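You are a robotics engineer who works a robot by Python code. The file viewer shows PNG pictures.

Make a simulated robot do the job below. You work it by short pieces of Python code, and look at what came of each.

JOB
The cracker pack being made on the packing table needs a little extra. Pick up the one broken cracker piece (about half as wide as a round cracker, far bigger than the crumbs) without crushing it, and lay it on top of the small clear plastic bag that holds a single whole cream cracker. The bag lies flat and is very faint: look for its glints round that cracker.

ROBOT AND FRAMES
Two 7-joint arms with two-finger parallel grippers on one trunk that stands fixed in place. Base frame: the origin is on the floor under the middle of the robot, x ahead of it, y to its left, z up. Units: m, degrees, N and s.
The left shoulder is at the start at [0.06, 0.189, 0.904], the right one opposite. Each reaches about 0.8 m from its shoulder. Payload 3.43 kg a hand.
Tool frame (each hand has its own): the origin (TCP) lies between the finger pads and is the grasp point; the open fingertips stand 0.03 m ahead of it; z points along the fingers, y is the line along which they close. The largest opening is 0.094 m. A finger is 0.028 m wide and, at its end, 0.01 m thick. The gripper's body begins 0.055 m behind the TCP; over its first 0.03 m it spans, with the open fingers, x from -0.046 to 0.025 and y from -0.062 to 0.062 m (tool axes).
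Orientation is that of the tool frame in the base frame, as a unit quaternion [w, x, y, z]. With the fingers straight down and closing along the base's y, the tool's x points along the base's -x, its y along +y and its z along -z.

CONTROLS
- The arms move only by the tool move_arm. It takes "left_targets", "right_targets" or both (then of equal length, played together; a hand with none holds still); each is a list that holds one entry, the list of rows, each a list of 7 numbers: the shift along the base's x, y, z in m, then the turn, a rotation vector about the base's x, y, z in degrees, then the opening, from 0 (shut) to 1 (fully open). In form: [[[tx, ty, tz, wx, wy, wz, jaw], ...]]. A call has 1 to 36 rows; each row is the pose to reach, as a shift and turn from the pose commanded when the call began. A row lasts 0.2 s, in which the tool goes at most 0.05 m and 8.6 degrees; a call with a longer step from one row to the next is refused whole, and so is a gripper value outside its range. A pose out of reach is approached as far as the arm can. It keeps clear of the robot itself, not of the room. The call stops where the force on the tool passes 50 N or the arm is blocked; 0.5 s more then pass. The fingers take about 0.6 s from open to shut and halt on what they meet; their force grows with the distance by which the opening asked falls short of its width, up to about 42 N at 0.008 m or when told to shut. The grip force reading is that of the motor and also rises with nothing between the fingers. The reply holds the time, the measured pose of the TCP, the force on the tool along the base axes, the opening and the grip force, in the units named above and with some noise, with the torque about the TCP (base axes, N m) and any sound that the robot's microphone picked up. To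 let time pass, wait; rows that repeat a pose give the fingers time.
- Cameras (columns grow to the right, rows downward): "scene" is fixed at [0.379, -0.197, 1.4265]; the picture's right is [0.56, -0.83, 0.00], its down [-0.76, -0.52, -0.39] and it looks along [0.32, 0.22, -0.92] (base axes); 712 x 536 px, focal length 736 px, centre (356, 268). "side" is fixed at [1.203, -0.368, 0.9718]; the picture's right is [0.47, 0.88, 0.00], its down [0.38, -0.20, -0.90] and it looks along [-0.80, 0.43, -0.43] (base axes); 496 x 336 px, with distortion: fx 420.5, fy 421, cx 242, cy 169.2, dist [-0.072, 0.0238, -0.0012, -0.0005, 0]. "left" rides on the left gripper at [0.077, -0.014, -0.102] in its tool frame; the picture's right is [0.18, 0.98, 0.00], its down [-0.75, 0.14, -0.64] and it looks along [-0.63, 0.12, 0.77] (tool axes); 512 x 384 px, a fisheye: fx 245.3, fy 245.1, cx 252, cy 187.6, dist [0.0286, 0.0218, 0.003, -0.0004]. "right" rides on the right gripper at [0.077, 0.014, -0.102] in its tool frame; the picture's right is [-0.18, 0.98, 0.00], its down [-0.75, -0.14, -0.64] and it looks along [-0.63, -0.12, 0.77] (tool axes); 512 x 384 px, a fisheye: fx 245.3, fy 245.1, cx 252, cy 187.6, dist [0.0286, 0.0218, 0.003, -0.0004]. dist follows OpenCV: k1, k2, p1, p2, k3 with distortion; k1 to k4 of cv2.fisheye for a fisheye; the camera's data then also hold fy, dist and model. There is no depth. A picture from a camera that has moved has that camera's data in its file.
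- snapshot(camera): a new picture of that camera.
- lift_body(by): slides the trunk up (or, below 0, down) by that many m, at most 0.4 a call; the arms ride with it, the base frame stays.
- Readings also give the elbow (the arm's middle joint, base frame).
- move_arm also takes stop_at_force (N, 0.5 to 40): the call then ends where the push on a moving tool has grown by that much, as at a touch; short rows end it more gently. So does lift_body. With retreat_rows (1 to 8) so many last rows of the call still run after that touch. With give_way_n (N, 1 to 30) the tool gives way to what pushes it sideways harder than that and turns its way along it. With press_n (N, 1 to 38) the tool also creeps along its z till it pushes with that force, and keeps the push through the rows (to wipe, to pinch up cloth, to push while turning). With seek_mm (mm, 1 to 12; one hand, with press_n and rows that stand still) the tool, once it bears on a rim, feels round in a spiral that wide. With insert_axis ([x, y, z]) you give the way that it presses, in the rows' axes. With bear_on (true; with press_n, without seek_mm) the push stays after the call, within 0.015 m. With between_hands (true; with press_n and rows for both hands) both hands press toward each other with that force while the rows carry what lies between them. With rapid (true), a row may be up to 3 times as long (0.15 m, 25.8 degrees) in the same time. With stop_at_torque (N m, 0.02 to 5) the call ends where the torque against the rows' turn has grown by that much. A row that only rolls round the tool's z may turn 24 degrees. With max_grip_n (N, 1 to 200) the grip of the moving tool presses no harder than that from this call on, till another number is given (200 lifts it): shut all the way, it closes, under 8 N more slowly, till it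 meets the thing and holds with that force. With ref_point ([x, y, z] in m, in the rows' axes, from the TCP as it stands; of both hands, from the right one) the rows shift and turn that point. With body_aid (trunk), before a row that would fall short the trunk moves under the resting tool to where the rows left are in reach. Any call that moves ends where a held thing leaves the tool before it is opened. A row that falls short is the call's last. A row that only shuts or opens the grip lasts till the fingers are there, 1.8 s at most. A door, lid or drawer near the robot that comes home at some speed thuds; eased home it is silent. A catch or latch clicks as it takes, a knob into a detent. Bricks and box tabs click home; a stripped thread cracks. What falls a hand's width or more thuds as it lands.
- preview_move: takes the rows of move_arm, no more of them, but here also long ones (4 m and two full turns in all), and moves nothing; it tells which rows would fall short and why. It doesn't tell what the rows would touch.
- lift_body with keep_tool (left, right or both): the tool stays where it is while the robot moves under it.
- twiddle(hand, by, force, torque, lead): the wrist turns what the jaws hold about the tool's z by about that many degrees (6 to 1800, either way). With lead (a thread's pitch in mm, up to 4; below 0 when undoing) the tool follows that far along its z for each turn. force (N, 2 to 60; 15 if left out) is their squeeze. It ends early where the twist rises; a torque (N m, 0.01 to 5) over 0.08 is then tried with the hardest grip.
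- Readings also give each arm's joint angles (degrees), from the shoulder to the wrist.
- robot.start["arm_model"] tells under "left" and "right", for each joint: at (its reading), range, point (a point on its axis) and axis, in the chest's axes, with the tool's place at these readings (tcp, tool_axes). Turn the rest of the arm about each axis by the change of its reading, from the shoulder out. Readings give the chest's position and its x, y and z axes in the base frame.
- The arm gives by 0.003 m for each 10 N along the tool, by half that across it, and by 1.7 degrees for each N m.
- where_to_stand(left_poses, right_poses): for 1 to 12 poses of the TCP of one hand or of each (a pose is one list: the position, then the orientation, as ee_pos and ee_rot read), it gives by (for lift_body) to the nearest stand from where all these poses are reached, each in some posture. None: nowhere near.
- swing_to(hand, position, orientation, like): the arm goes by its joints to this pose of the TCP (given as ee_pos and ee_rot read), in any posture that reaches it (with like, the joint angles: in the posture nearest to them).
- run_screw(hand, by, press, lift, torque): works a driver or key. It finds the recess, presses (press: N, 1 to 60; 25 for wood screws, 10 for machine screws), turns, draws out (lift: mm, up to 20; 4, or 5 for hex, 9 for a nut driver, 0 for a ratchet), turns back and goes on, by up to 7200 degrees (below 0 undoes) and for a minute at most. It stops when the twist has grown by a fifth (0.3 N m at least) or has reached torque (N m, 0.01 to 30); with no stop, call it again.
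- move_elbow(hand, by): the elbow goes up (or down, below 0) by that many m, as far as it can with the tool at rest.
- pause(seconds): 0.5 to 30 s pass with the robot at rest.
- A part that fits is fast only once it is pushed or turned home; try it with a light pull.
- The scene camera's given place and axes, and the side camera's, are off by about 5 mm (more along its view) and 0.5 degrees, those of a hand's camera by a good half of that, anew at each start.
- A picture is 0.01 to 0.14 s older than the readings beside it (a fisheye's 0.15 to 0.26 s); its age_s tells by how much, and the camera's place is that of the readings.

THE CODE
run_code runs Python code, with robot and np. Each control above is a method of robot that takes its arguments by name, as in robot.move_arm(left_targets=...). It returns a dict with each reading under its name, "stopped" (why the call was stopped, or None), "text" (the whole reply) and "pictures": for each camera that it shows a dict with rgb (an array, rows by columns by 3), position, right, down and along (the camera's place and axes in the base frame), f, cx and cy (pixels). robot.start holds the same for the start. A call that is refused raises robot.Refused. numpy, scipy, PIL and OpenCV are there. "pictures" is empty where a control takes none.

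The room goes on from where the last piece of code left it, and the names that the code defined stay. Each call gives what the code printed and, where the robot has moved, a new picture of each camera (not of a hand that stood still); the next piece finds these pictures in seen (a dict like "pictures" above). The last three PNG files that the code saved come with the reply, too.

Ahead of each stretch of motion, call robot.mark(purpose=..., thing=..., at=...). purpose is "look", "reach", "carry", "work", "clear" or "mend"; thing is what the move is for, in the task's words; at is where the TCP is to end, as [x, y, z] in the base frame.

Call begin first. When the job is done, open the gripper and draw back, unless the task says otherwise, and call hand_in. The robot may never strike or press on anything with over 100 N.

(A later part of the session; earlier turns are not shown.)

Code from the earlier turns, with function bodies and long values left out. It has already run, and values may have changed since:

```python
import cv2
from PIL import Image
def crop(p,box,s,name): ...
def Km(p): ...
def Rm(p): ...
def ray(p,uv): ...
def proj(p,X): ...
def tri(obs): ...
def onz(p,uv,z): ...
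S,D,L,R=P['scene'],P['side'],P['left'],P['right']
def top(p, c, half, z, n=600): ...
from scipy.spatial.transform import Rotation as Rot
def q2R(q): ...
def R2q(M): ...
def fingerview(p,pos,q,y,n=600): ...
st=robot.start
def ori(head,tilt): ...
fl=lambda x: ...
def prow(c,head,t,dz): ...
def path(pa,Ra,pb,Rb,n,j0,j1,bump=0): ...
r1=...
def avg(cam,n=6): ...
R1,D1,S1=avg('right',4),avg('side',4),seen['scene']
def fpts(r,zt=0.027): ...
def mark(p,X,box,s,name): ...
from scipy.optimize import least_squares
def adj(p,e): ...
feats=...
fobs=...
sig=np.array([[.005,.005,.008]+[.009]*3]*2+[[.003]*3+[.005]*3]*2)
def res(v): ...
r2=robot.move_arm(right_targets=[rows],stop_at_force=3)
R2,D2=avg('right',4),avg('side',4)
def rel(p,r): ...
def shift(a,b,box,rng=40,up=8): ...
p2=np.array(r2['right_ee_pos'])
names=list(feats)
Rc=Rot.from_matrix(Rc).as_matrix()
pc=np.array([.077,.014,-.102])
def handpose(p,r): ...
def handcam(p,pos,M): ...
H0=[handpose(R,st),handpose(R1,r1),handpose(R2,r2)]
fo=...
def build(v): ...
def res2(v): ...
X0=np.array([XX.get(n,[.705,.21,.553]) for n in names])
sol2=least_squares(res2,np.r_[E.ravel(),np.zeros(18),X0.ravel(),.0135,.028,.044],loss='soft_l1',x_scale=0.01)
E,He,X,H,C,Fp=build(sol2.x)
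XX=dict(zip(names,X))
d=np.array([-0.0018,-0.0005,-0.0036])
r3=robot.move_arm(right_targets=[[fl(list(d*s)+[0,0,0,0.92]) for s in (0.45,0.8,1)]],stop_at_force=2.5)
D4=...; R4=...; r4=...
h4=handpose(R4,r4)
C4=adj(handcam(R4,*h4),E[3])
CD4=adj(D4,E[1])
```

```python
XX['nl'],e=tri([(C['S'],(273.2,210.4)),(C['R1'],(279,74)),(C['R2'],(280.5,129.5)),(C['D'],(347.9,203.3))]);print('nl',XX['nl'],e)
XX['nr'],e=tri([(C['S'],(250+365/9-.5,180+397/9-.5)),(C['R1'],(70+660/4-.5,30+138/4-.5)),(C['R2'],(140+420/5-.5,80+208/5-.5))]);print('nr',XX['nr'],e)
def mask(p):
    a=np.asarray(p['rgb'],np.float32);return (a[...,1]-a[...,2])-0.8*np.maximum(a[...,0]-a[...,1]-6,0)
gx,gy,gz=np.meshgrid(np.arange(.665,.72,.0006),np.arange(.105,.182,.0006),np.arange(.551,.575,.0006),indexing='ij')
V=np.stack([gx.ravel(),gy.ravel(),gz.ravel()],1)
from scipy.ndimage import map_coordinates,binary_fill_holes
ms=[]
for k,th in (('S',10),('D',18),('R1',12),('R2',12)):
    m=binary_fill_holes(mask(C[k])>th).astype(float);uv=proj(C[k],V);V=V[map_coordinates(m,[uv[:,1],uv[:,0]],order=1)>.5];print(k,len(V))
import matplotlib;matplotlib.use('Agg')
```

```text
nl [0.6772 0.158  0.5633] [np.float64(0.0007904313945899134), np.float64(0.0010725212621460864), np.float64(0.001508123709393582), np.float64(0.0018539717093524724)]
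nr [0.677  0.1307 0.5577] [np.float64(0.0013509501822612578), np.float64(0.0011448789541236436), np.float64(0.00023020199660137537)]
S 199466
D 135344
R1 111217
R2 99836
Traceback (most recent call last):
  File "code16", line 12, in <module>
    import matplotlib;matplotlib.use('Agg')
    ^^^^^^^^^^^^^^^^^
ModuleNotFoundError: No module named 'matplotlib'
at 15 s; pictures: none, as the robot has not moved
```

```python
stat={'s1':(35+110/6-.5,95+238/6-.5),'s2':(35+503/6-.5,95+308/6-.5),'cr':(270+759/5-.5,80+293/5-.5),'plank':(270+420/5-.5,80+269/5-.5),'c2':(35+94/6-.5,95+613/6-.5),'c3':(35+191/6-.5,95+617/6-.5),'c4':(35+261/6-.5,95+630/6-.5)}
def cam4(e):
    h=(h4[0]+e[:3],Rot.from_rotvec(e[3:]).as_matrix()@h4[1]);return adj(handcam(R4,*h),E[3]),h
so=least_squares(lambda e:np.concatenate([e/np.array([.0008]*3+[.002]*3)]+[((proj(cam4(e)[0],XX[n])[0]-uv)-(proj(C['R2'],XX[n])[0]-feats[n]['R2']))/.3 for n,uv in stat.items()]),np.zeros(6),x_scale=.01)
C4,H4=cam4(so.x);print(so.x,'corner now',H4[0]+H4[1]@[.0135,0,.029])
cen=V.mean(0);print('centroid',cen,V.min(0),V.max(0))
def mv(X,v):return (X-cen)@Rot.from_rotvec([0,0,v[2]]).as_matrix().T+cen+[v[0],v[1],0]
from scipy.spatial import ConvexHull
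HV=V[ConvexHull(V).vertices]
def sil(p,th,seed):
    m=cv2.resize(mask(p),None,fx=4,fy=4,interpolation=cv2.INTER_LINEAR)>th
    n,lab=cv2.connectedComponents(m.astype(np.uint8));yy,xx=np.nonzero(lab==lab[seed[1]*4,seed[0]*4]);return (np.c_[xx,yy]+.5)/4-.5
an=np.linspace(0,2*np.pi,24,endpoint=False);dirs=np.c_[np.cos(an),np.sin(an)]
sR=(sil(R4,12,(250,125))@dirs.T).max(0);sD=(sil(D4,18,(331,208))@dirs.T).max(0);ok=(an>=np.pi/2-.01)&(an<=np.pi*1.35)
so=least_squares(lambda v:np.r_[((proj(C4,mv(HV,v))@dirs.T).max(0)-sR+v[3])/1.5,((proj(CD4,mv(HV,v))@dirs.T).max(0)-sD+.4)[ok]/.5],[-.018,-.007,0,0],x_scale=[.01,.01,.1,1])
vv=so.x;print(vv,np.sqrt(np.mean(so.fun**2)))
V4=mv(V,vv);c4=V4.mean(0);print('new centroid',c4,{n:mv(XX[n],vv) for n in('pr','pl','nl','nr')})
rowsim=[]
for hd in (20,28,36,44):
    h=np.radians(hd);u=(V4-c4)@[np.cos(h),np.sin(h),0];w=(V4-c4)@[-np.sin(h),np.cos(h),0];z=V4[:,2]-.551;ims=[]
    for sg in (1,-1):
        dep=(sg*w).max()-sg*w;near=dep<.001
        print(hd,sg,'ext %.4f u %.4f..%.4f z %.4f..%.4f'%((sg*w).max(),u[near].min(),u[near].max(),z[near].min(),z[near].max()))
        im=np.zeros((40,100));np.maximum.at(im,(np.clip(39-np.round(z/.0006).astype(int),0,39),np.round(u/.0006).astype(int)+50),np.clip(1-dep/.008,0.1,1))
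        im=cv2.resize(cv2.applyColorMap((im*255).astype(np.uint8),cv2.COLORMAP_JET)[...,::-1],None,fx=5,fy=5,interpolation=cv2.INTER_NEAREST)
        cv2.polylines(im,[np.array([[90,22],[252,190],[420,28]])],False,(255,255,255),1);ims.append(im)
    rowsim.append(np.hstack(ims))
Image.fromarray(np.vstack(rowsim)).save('a.png')
mark(C4,mv(HV,vv),(140,80,360,210),5,'b.png');mark(CD4,mv(HV,vv),(305,170,390,240),12,'c.png')
```

```text
[ 0.0008 -0.0003  0.0008 -0.0017 -0.0015 -0.0013] corner now [0.6972 0.145  0.5528]
centroid [0.6903 0.1413 0.5589] [0.6716 0.1134 0.551 ] [0.7124 0.1758 0.5702]
[-0.0182 -0.0078 -0.0049  0.6546] 0.4525531387934974
new centroid [0.6721 0.1335 0.5589] {'pr': array([0.6886, 0.1088, 0.5602]), 'pl': array([0.6698, 0.1645, 0.5571]), 'nl': array([0.6591, 0.1503, 0.5633]), 'nr': array([0.6588, 0.123 , 0.5577])}
20 1 ext 0.0335 u 0.0030..0.0094 z 0.0012..0.0072
20 -1 ext 0.0321 u 0.0043..0.0095 z 0.0066..0.0114
28 1 ext 0.0320 u 0.0037..0.0139 z 0.0012..0.0090
28 -1 ext 0.0328 u 0.0005..0.0058 z 0.0066..0.0114
36 1 ext 0.0304 u 0.0038..0.0179 z 0.0024..0.0090
36 -1 ext 0.0329 u -0.0035..0.0017 z 0.0066..0.0114
44 1 ext 0.0289 u 0.0045..0.0181 z 0.0036..0.0096
44 -1 ext 0.0324 u -0.0075..-0.0016 z 0.0066..0.0114
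at 15 s; pictures: a.png, b.png, c.png
```

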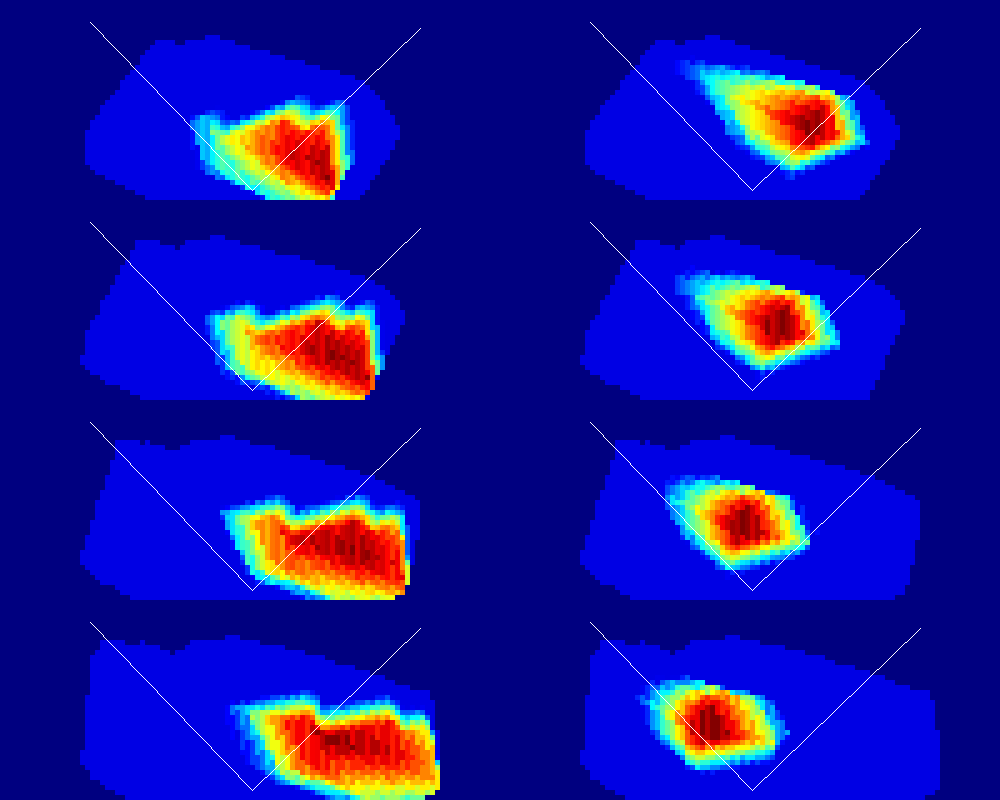

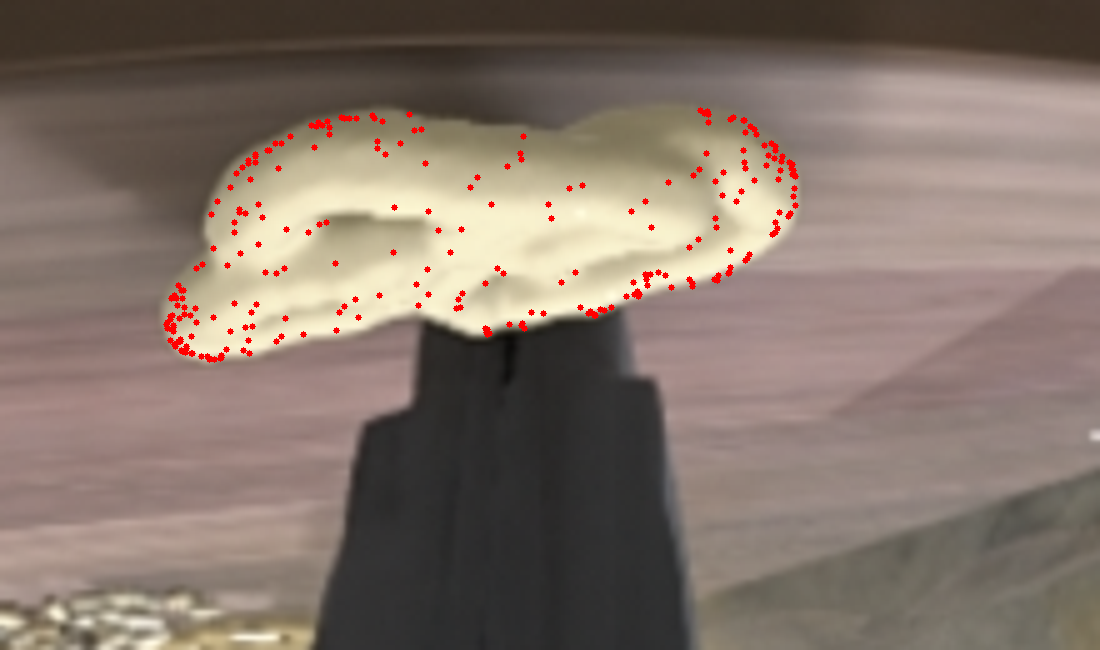

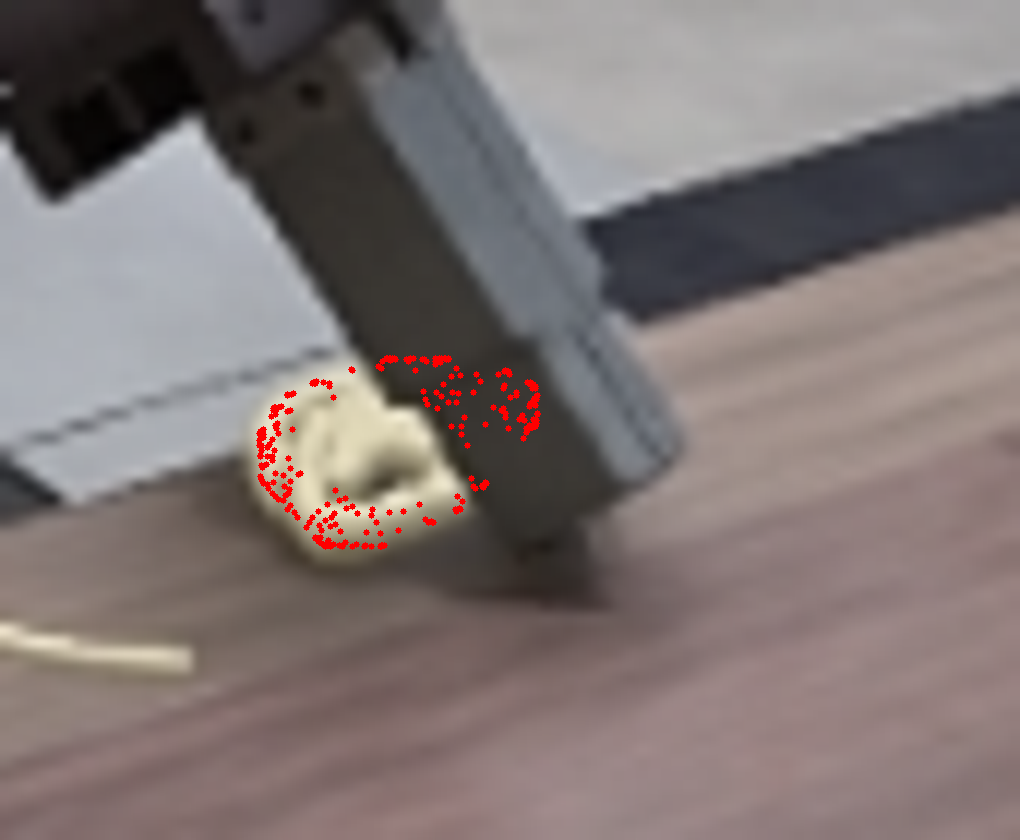

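```python
corner=np.array([.0135,0,.029])
cn=H4[0]+H4[1]@corner
tgt=np.array([0.6727,0.1335,0.5524]);Rg2=ori(35,44)
robot.mark(purpose='mend',thing='broken cracker piece',at=fl(tgt-Rg2@corner))
rows=[[0,0,z,0,0,a,0.9] for z,a in ((.003,0),(.007,1.5),(.010,5),(.012,9),(.012,13),(.012,15))]
ra=robot.move_arm(right_targets=[rows],ref_point=fl(H4[1]@corner));print(ra['stopped'],ra['right_gripper_width'],ra['right_ee_pos'])
if ra['right_gripper_width']>0.083 and not ra['stopped']:
    d=tgt-cn-[0,0,.012]
    rows=[fl([d[0]*a,d[1]*a,d[2]*b,0,0,0,.9]) for a,b in ((.17,.05),(.34,.12),(.5,.2),(.66,.32),(.8,.46),(.92,.65),(.98,.85),(1,1))]
    r5=robot.move_arm(right_targets=[rows],stop_at_force=2.5);print(r5['stopped'],r5['right_ee_pos'],r5['right_force'],r5['right_ee_rot'])
R5,D5=avg('right',3),avg('side',3)
h5=handpose(R5,r5);print('corner',h5[0]+h5[1]@corner)
C5=adj(handcam(R5,*h5),E[3]);CD5=adj(D5,E[1])
mark(C5,np.vstack([mv(HV,vv)]+[XX[n] for n in stat]),(0,70,400,220),3.5,'a.png')
ln=np.array([h5[0]+h5[1]@(corner+[0,y,0]) for y in np.linspace(-.044,.044,9)])
mark(CD5,ln,(295,165,380,240),12,'b.png')
```

```text
None 0.0849 [0.6873, 0.1373, 0.5938]
None [0.6629, 0.1254, 0.581] [-0.1, -0.2, 0.8] [0.36, -0.278, 0.884, 0.112]
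corner [0.6714 0.1322 0.5513]
at 20 s; pictures: scene, right, side, a.png, b.png
```

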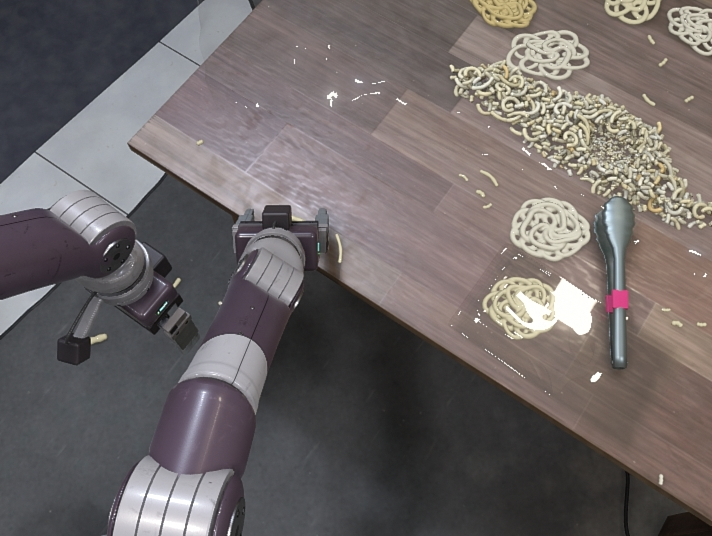

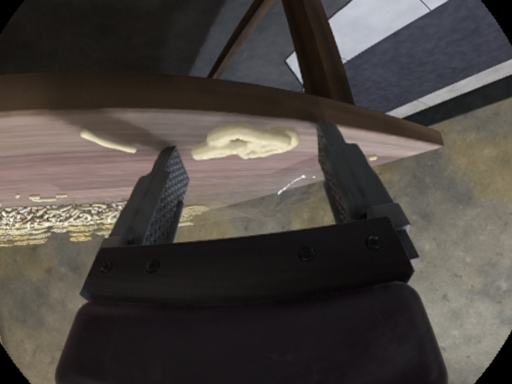

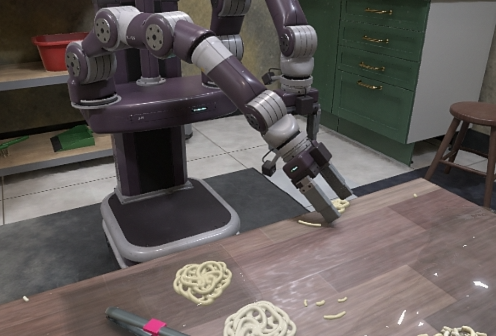

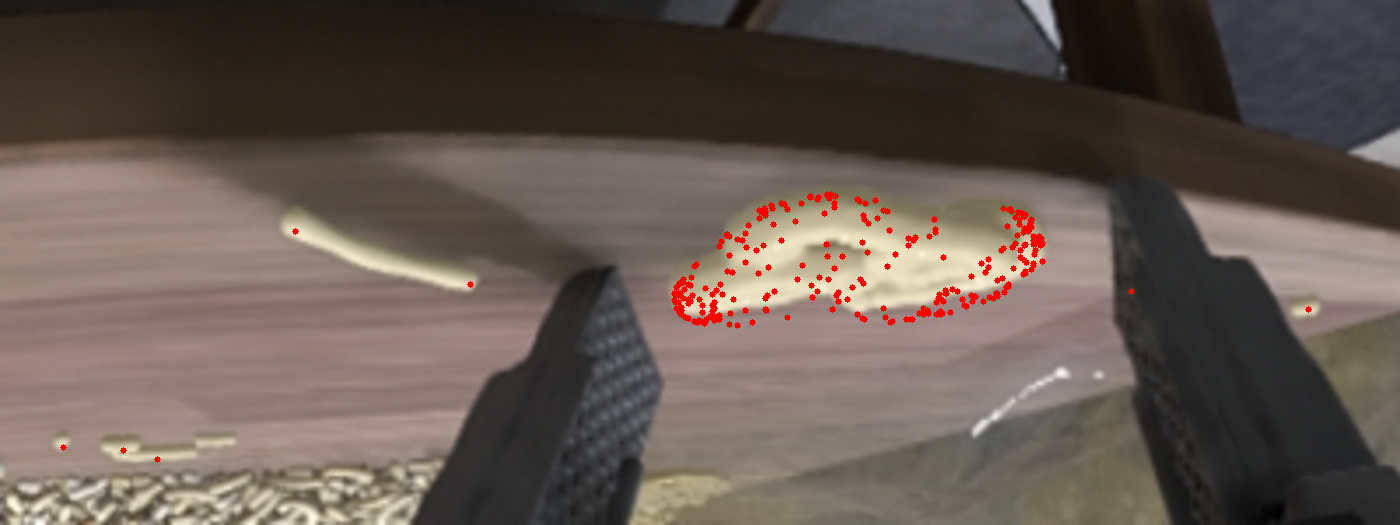

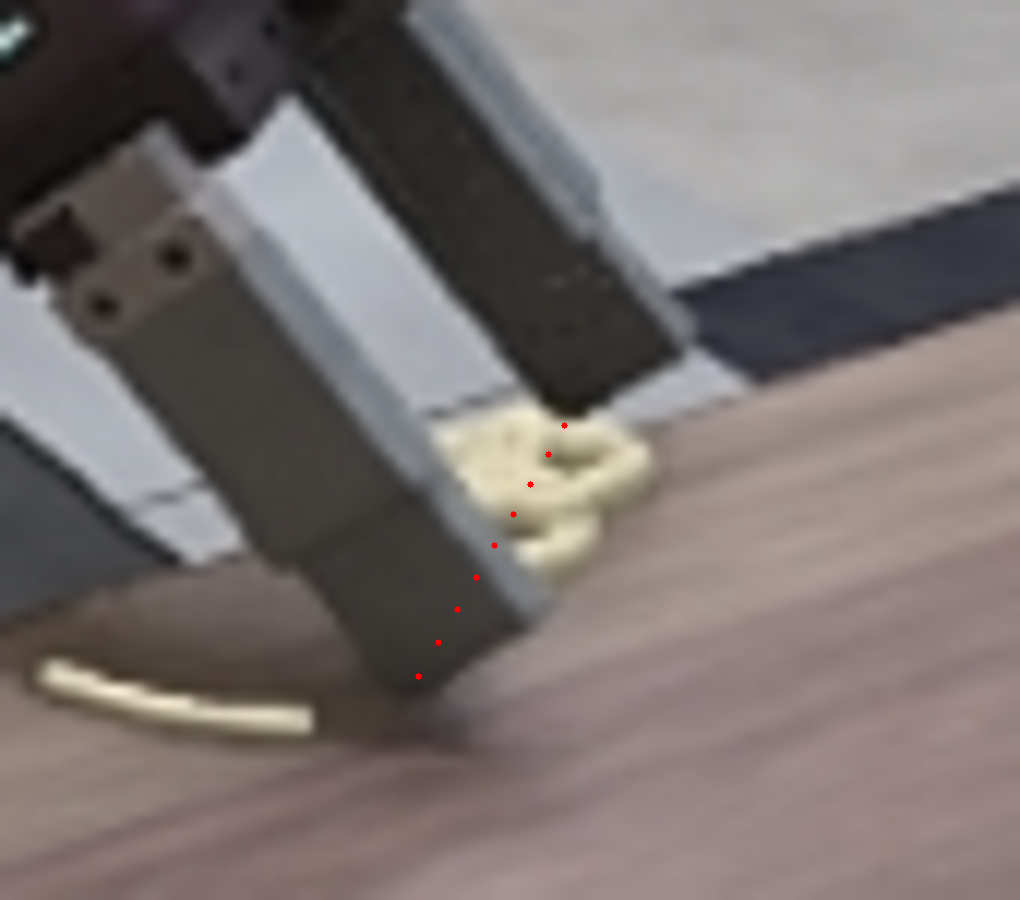

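```python
robot.mark(purpose='reach',thing='broken cracker piece',at=fl(h5[0]))
r6=robot.move_arm(right_targets=[[[0,0,0,0,0,0,j] for j in (.78,.70,.65,.60,.55)]],max_grip_n=3)
print(r6['stopped'],{k:v for k,v in r6.items() if k.startswith('right') or k in('time_s',) or 'sound' in k})
R6,D6=avg('right',3),avg('side',3)
crop(R6,(140,80,360,210),5,'a.png');crop(D6,(295,165,380,240),12,'b.png')
```

```text
None {'time_s': 22.0, 'right_ee_pos': [0.663, 0.1257, 0.581], 'right_ee_rot': [0.356, -0.28, 0.884, 0.114], 'right_force': [0.4, -0.2, 1.3], 'right_mean force': [0.01, 0.01, 0.43], 'right_ft_torque': [-0.02, -0.06, 0.01], 'right_gripper_width': 0.0514, 'right_grasp_force': 0.2, 'right_joint angles': [-25.6, 56.3, 22.1, 45.7, 28.3, 14.0, -34.4], 'right_elbow': [0.3258, -0.0624, 0.8518], "right joints allow a turn about the tool's z of": [220.0, -150.0]}
at 22 s; pictures: scene, right, side, a.png, b.png
```

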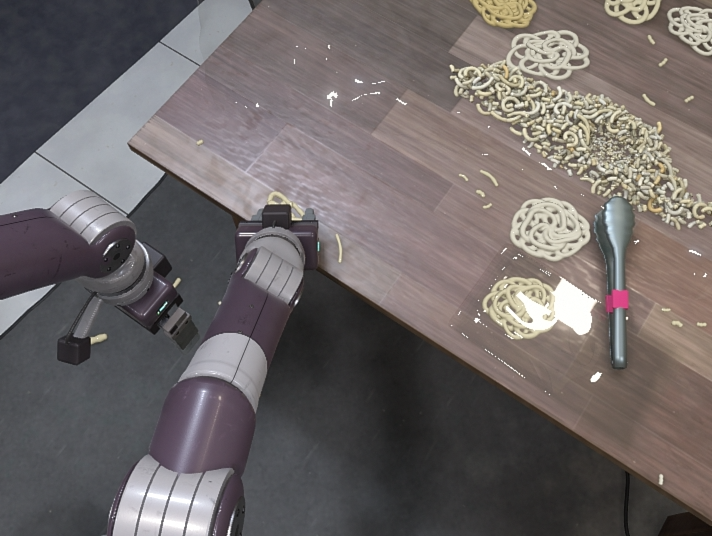

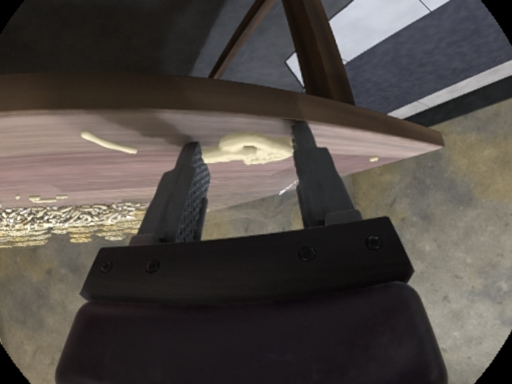

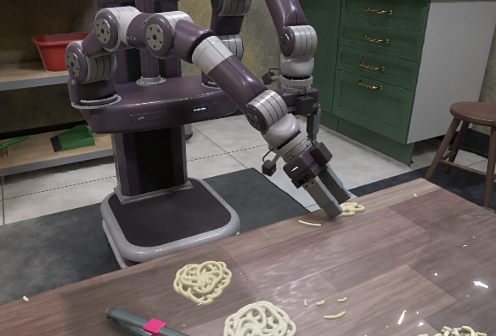

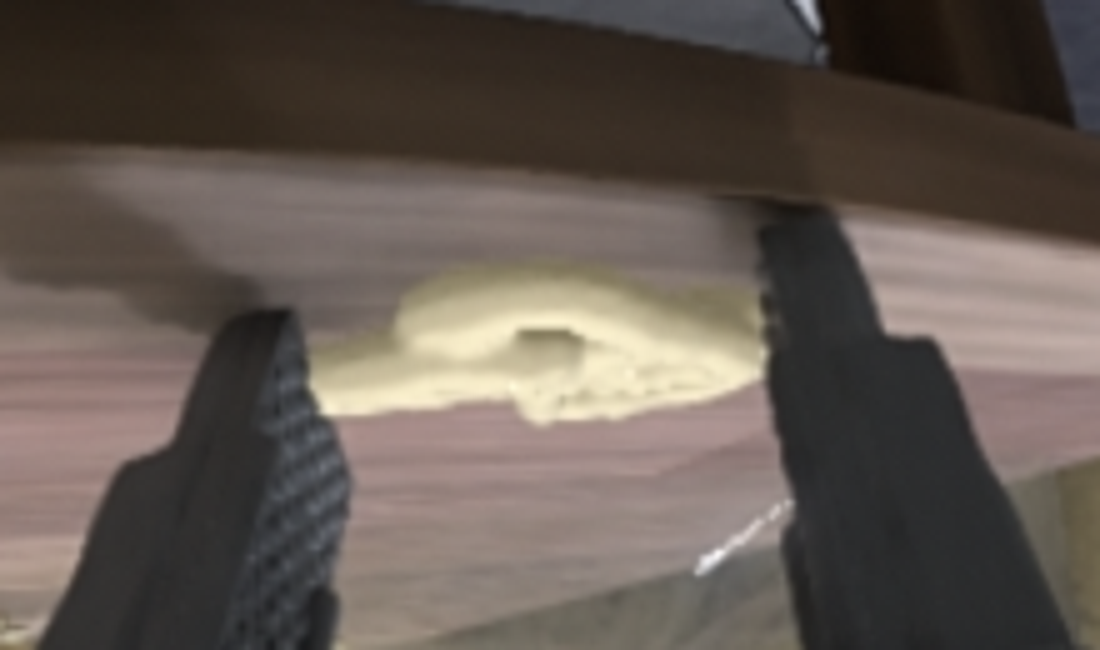

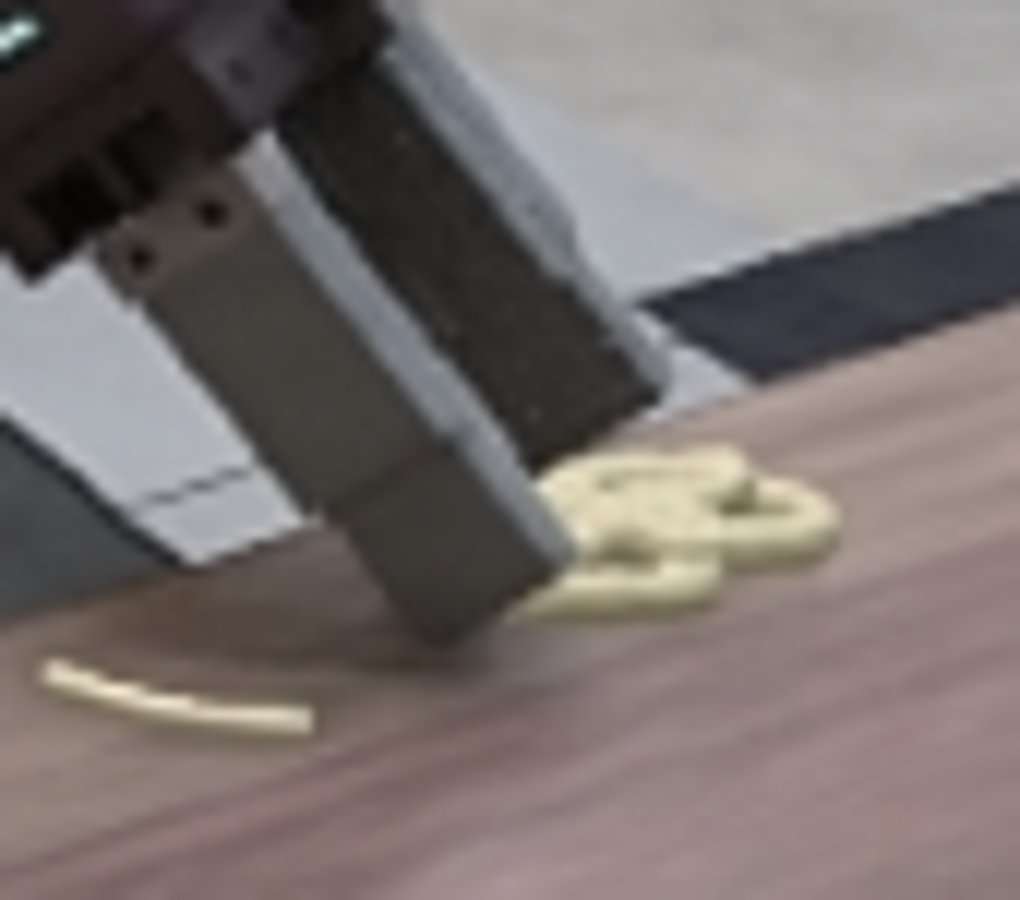

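```python
S6=avg('scene',4);CS6=adj(S6,E[0]);CD6=adj(D6,E[1]);h6=handpose(R6,r6);C6=adj(handcam(R6,*h6),E[3])
cn6=(h6[0]+h6[1]@corner+h5[0]+h5[1]@corner)/2;print(h6[0]+h6[1]@corner,cn6)
sD=(sil(D6,18,(352,206))@dirs.T).max(0);okD=np.cos(an)>-.1
sR=(sil(R6,12,(260,155))@dirs.T).max(0);okR=np.abs(np.sin(an))>.9
sS=(sil(S6,10,(275,192))@dirs.T).max(0);okS=(an>np.radians(220))&(an<np.radians(310))
so=least_squares(lambda v:np.r_[((proj(C6,mv(HV,v))@dirs.T).max(0)-sR+.6)[okR]/3,((proj(CD6,mv(HV,v))@dirs.T).max(0)-sD+.5)[okD]/.5,((proj(CS6,mv(HV,v))@dirs.T).max(0)-sS+.4)[okS]/.5],[0,0,-.4],x_scale=[.01,.01,.1])
v6=so.x;print(v6,np.degrees(v6[2]),np.sqrt(np.mean(so.fun**2)));V6=mv(V,v6);c6=V6.mean(0);print(c6,{n:mv(XX[n],v6) for n in('pr','pl','nl','nr')})
mark(CS6,mv(HV,v6),(240,175,340,250),10,'a.png');mark(CD6,mv(HV,v6),(295,165,380,240),12,'b.png')
def plan(Vs,H,w,c=(0.685,0.135),half=.06,n=600):
    im=np.full((n,n,3),255,np.uint8);px=lambda X:np.c_[(c[1]+half-X[:,1]),(c[0]+half-X[:,0])]/(2*half)*n
    for Vv,col in Vs: cv2.polylines(im,[cv2.convexHull(px(Vv).astype(np.int32))],True,col,2)
    cn=H[0]+H[1]@corner;y=H[1][:,1];u=np.cross(y,[0,0,1])
    for sg in(1,-1):
        for a in (.0005,.006,.012):
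            q=np.array([cn+sg*y*(w/2+b)+u*a*k for b,k in((0,1),(0,-1),(.01,-1),(.01,1))]);cv2.polylines(im,[px(q).astype(np.int32)],True,(0,0,0),1)
    cv2.polylines(im,[px(np.array([[.647,0],[.647,.3]])).astype(np.int32)],False,(150,80,0),2)
    return im
Image.fromarray(np.hstack([plan([(HV,(0,160,0)),(mv(HV,vv),(255,0,0))],H4,0.0),plan([(mv(HV,vv),(0,160,0)),(mv(HV,v6),(255,0,0))],h6,0.0525)])).save('c.png')
```

```text
[0.6711 0.1328 0.5507] [0.6713 0.1325 0.551 ]
[-0.0022  0.0048 -0.3999] -22.912312213676532 1.8379999937413083
[0.6881 0.146  0.5589] {'pr': array([0.6939, 0.1169, 0.5602]), 'pl': array([0.6979, 0.1755, 0.5571]), 'nl': array([0.6826, 0.1665, 0.5633]), 'nr': array([0.6718, 0.1414, 0.5577])}
at 22 s; pictures: a.png, b.png, c.png
```

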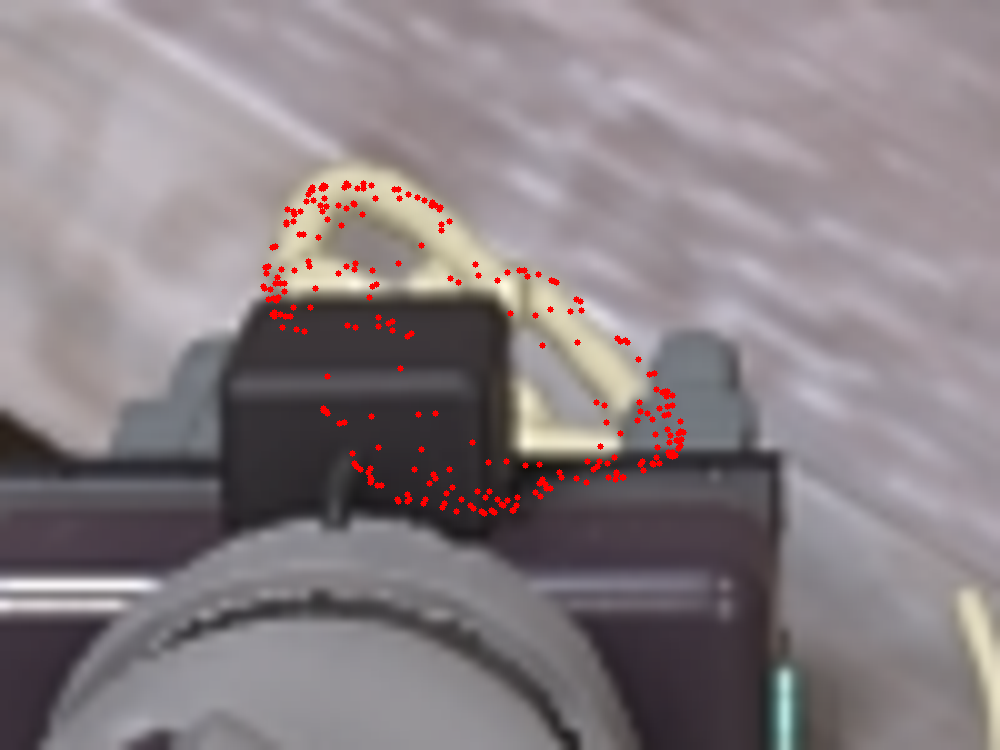

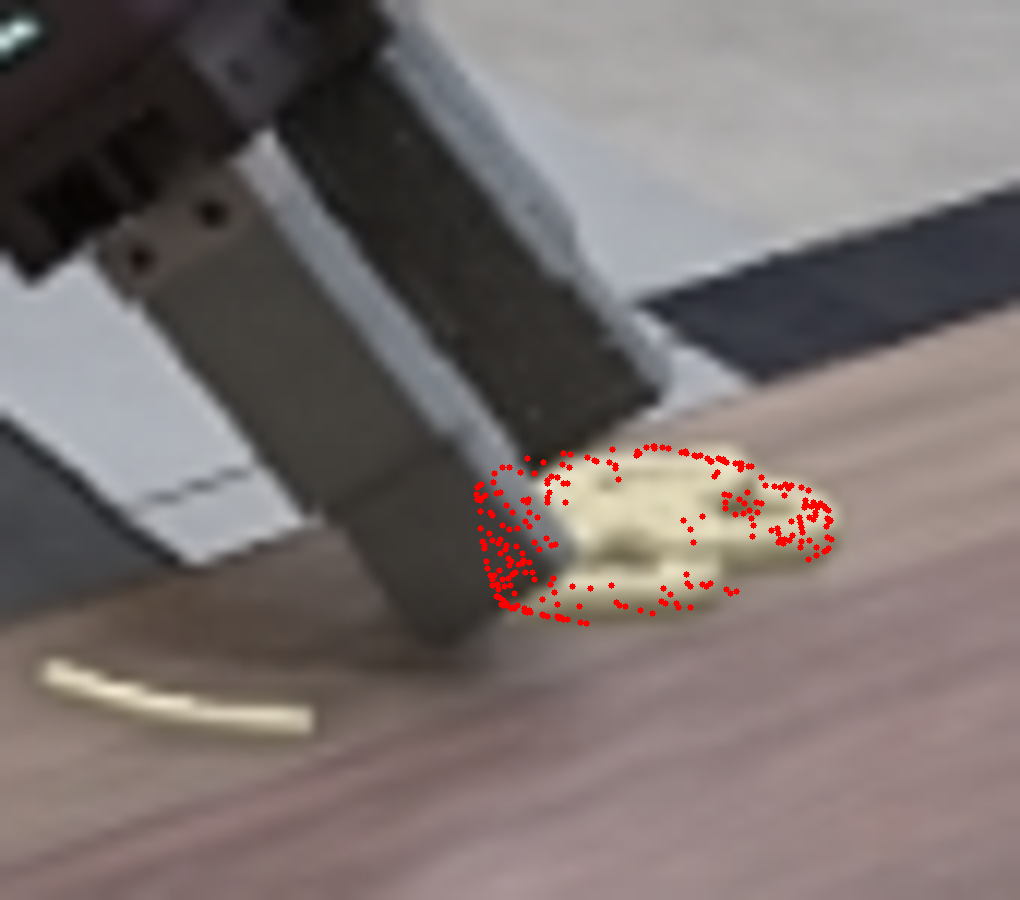

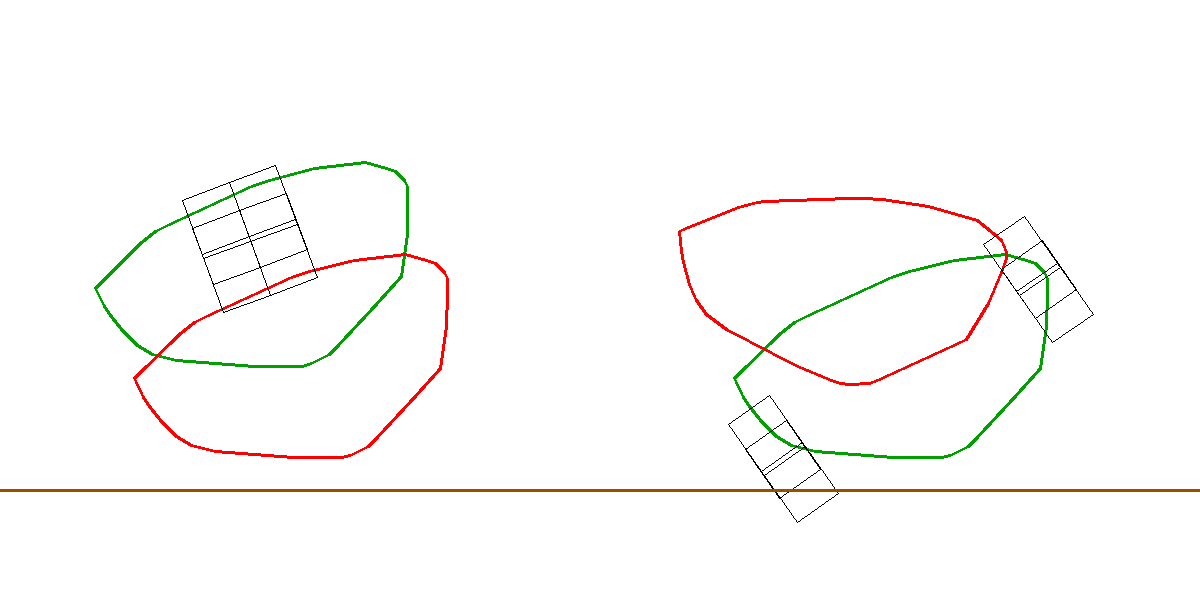

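```python
from scipy.optimize import minimize
from scipy.ndimage import gaussian_filter
vis=np.zeros((536,712),np.uint8);cv2.fillPoly(vis,[np.array([[262,186],[312,186],[303,206],[301,218],[293,218],[291,203],[262,203]])],1)
yy,xx=np.nonzero(vis);W=np.array([onz(CS6,(x,y),.559) for x,y in zip(xx,yy)])
m6=gaussian_filter(np.clip(mask(S6),0,35),.6)[yy,xx];m0=gaussian_filter(np.clip(mask(S),0,35),.6)
def f(v):
    Xo=(W-cen-[v[0],v[1],0])@Rot.from_rotvec([0,0,v[2]]).as_matrix()+cen;uv=proj(C['S'],Xo);return map_coordinates(m0,[uv[:,1],uv[:,0]],order=1)-m6
best=min((least_squares(f,[-.002,.005,a],x_scale=[.001,.001,.05],diff_step=1e-2) for a in(-.35,-.45,-.55)),key=lambda s:s.cost)
v6=best.x;print(v6,np.degrees(v6[2]),np.sqrt(np.mean(best.fun**2)))
V6=mv(V,v6);c6=V6.mean(0);print(c6,{n:mv(XX[n],v6) for n in('pr','pl','nl','nr')})
ev,evec=np.linalg.eigh(np.cov(V6[:,:2].T));print('axis',np.degrees(np.arctan2(evec[1,1],evec[0,1]))%180)
def movedcam(p,v):
    q=dict(p);Rz=Rot.from_rotvec([0,0,v[2]]).as_matrix();q['position']=mv(np.array(p['position']),v);q['right'],q['down'],q['along']=(Rz@Rm(p)).T;return q
Image.fromarray(np.hstack([top(CS6,(0.688,0.145),0.05,.559),top(movedcam(C['S'],v6),(0.688,0.145),0.05,.559)])).save('a.png')
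rowsim=[]
for hd in (62,68,74,80):
    h=np.radians(hd);u=(V6-c6)@[np.cos(h),np.sin(h),0];w=(V6-c6)@[-np.sin(h),np.cos(h),0];z=V6[:,2]-.551;ims=[]
    for sg in (1,-1):
        dep=(sg*w).max()-sg*w;near=dep<.001
        print(hd,sg,'ext %.4f u %.4f..%.4f z %.4f..%.4f'%((sg*w).max(),u[near].min(),u[near].max(),z[near].min(),z[near].max()))
        im=np.zeros((40,130));np.maximum.at(im,(np.clip(39-np.round(z/.0006).astype(int),0,39),np.round(u/.0006).astype(int)+65),np.clip(1-dep/.008,0.1,1))
        im=cv2.resize(cv2.applyColorMap((im*255).astype(np.uint8),cv2.COLORMAP_JET)[...,::-1],None,fx=5,fy=5,interpolation=cv2.INTER_NEAREST)
        cv2.polylines(im,[np.array([[137,30],[327,190],[461,30]])],False,(255,255,255),1);ims.append(im)
    rowsim.append(np.hstack(ims))
Image.fromarray(np.vstack(rowsim)).save('b.png')
for hd in (64,68,72,76):
  for t in (48,52):
    Rn=ori(hd,t);rv=list(Rot.from_matrix(Rn@Rg2.T).as_rotvec(degrees=True));dd=np.array([.685,.141,.552])-Rn@corner-h6[0]
    print(hd,t,robot.preview_move(right_targets=[[fl(list(dd+[0,0,.022])+rv+[.7]),fl(list(dd)+rv+[.7])]])['text'][:230])
```

```text
[-0.002   0.0055 -0.4479] -25.662698570352408 1.9237192
[0.6883 0.1468 0.5589] {'pr': array([0.6926, 0.1174, 0.5602]), 'pl': array([0.6995, 0.1757, 0.5571]), 'nl': array([0.6837, 0.1674, 0.5633]), 'nr': array([0.6718, 0.143 , 0.5577])}
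axis 80.60800501884339
62 1 ext 0.0188 u -0.0076..0.0176 z 0.0054..0.0108
62 -1 ext 0.0229 u -0.0204..-0.0150 z 0.0060..0.0084
68 1 ext 0.0191 u -0.0075..0.0039 z 0.0048..0.0102
68 -1 ext 0.0208 u -0.0226..-0.0106 z 0.0060..0.0084
74 1 ext 0.0196 u -0.0062..0.0011 z 0.0042..0.0090
74 -1 ext 0.0191 u -0.0229..-0.0034 z 0.0066..0.0090
80 1 ext 0.0198 u -0.0074..0.0019 z 0.0042..0.0090
80 -1 ext 0.0178 u -0.0151..0.0012 z 0.0054..0.0096
64 48 every row is in reach
64 52 every row is in reach
68 48 every row is in reach
68 52 every row is in reach
72 48 right hand would fall short: row 2 (row 2: joint 6 at its end (1 is at the shoulder); short by 0.011 m and 1.0 degrees; no clear posture reaches the last pose from here; it does with the tool turned by [-6.0, -19.0, -22.0] degrees
72 52 every row is in reach
76 48 right hand would fall short: row 1, 2 (row 1: joint 6 at its end (1 is at the shoulder); short by 0.005 m and 6.0 degrees; no clear posture reaches the last pose from here; it does with the tool turned by [-5.0, -19.0, -22.0] degr
76 52 right hand would fall short: row 1, 2 (row 1: joint 6 at its end (1 is at the shoulder); short by 0.003 m and 4.0 degrees; no clear posture reaches the last pose from here; it does with the tool turned by [-4.0, -18.0, -24.0] degr
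at 22 s; pictures: scene, side, a.png, b.png
```

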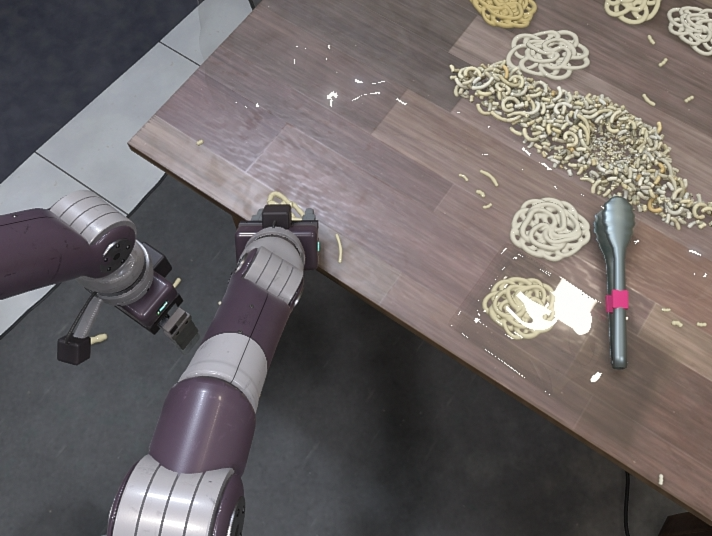

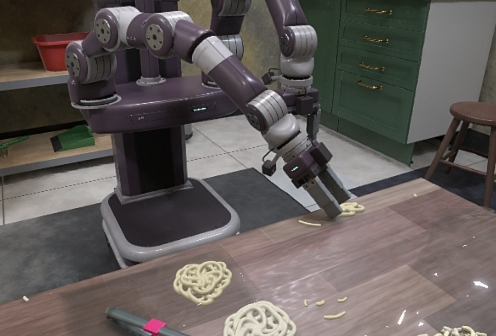

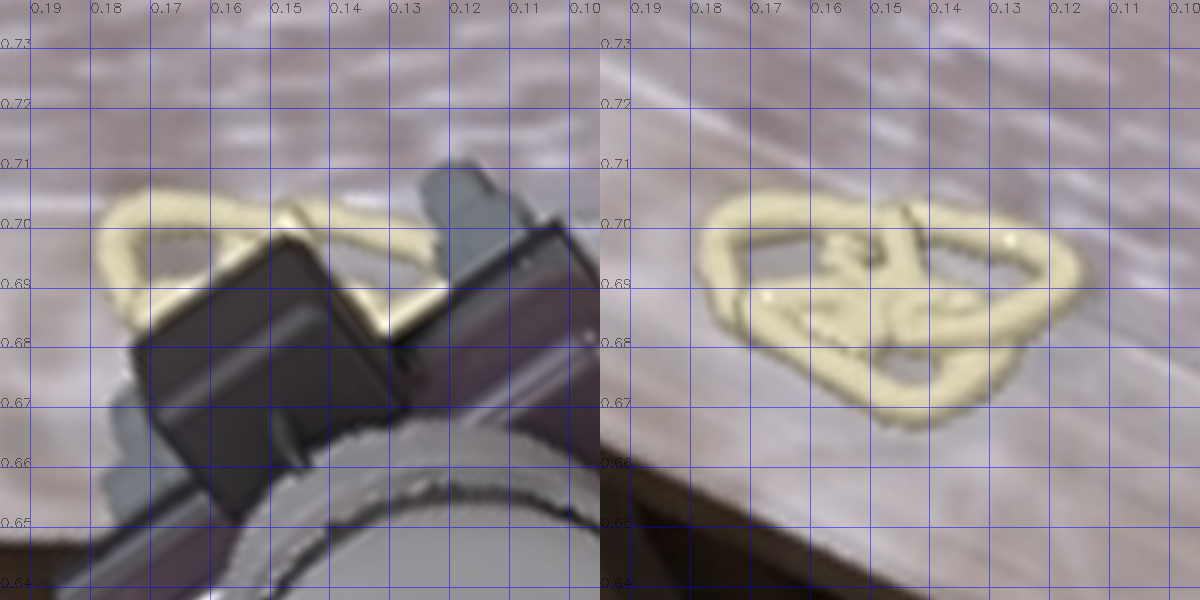

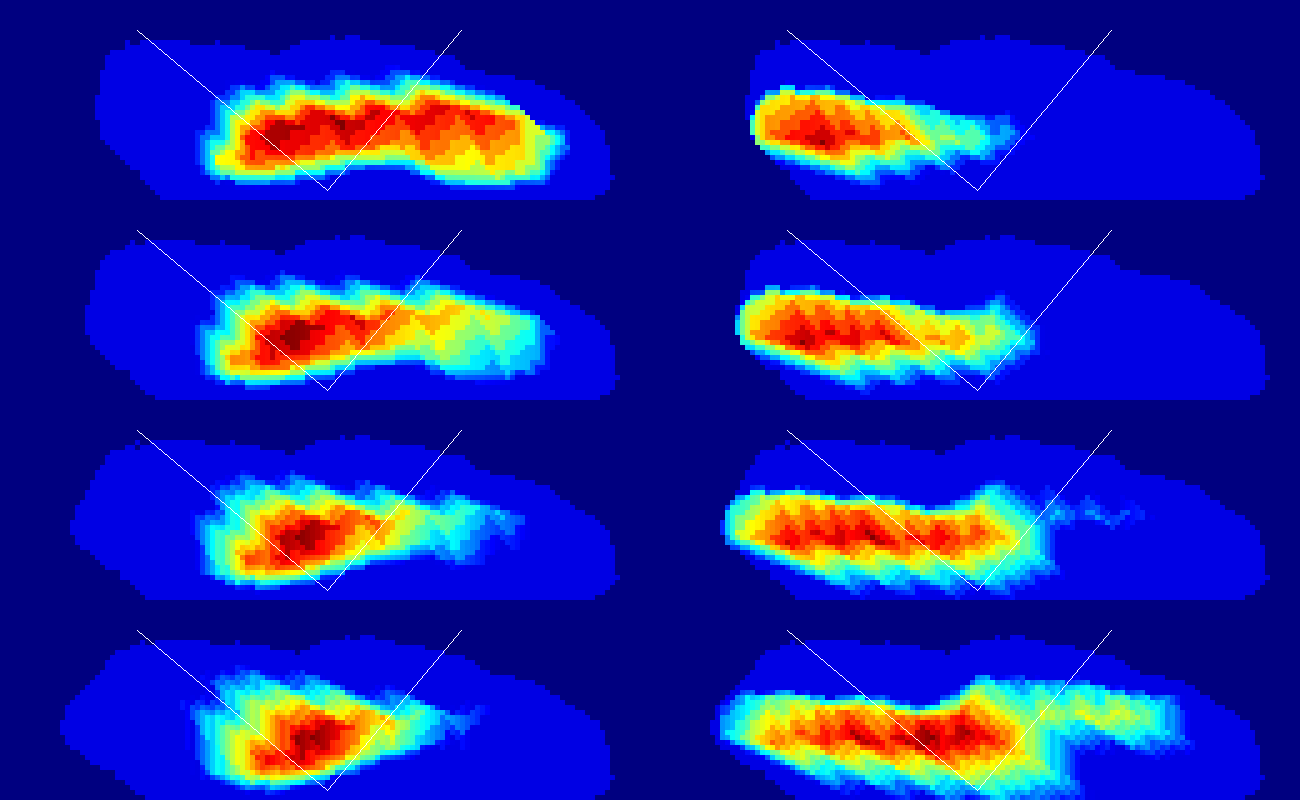

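```python
Rg3=ori(71,52);tg=np.array([.6862,.1427,.5515])
robot.mark(purpose='mend',thing='broken cracker piece',at=fl(tg-Rg3@corner))
cn6=np.array([.6717,.1328,.5517])
rv=Rot.from_matrix(Rg3@Rg2.T).as_rotvec(degrees=True);d=tg-cn6
rows=[]
for s,z in ((0,.004),(0,.011),(.03,.018),(.12,.022),(.27,.024),(.45,.024),(.63,.024),(.8,.023),(.93,.022),(1,.021)):
    Ms=Rot.from_rotvec(rv*s,degrees=True).as_matrix()@Rg2
    rows.append(fl(list(np.array([d[0]*s,d[1]*s,z])+Rg2@corner-Ms@corner)+list(rv*s)+[.68]))
last=list(rows[-1]);last[2]-=.023
pv=robot.preview_move(right_targets=[rows+[last]])['text'];print(pv)
if 'every row' in pv:
    r7=robot.move_arm(right_targets=[rows]);print(r7['stopped'],{k:v for k,v in r7.items() if k.startswith('right')})
    R7,D7,S7=avg('right',3),avg('side',3),avg('scene',3)
    h7=handpose(R7,r7);print('corner',h7[0]+h7[1]@corner)
    C7=adj(handcam(R7,*h7),E[3]);CD7=adj(D7,E[1]);CS7=adj(S7,E[0])
    ln=np.array([h7[0]+h7[1]@(corner+[0,y,0]) for y in np.linspace(-.033,.033,9)])
    mark(C7,np.vstack([mv(XX[n],v6) for n in('pr','pl','nl','nr')]+[XX[n] for n in ('s1','s2','cr','plank')]+[ln-[0,0,.014],ln[[0,-1]]]),(100,0,380,200),4.5,'a.png')
    mark(CD7,np.vstack([ln-[0,0,.014],ln[[0,-1]]]),(295,165,380,240),12,'b.png')
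```

```text
every row is in reach
None {'right_ee_pos': [0.6812, 0.1252, 0.6004], 'right_ee_rot': [0.358, -0.521, 0.731, 0.255], 'right_force': [0.7, -0.8, 0.8], 'right_ft_torque': [-0.01, -0.02, 0.0], 'right_gripper_width': 0.0632, 'right_grasp_force': 0.1, 'right_joint angles': [-15.9, 84.6, 2.4, 16.1, 52.7, 54.6, -78.6], 'right_elbow': [0.3668, -0.1022, 0.7501], "right joints allow a turn about the tool's z of": [250.0, -90.0]}
corner [0.6864 0.1403 0.5721]
at 25 s; pictures: scene, right, side, a.png, b.png
```

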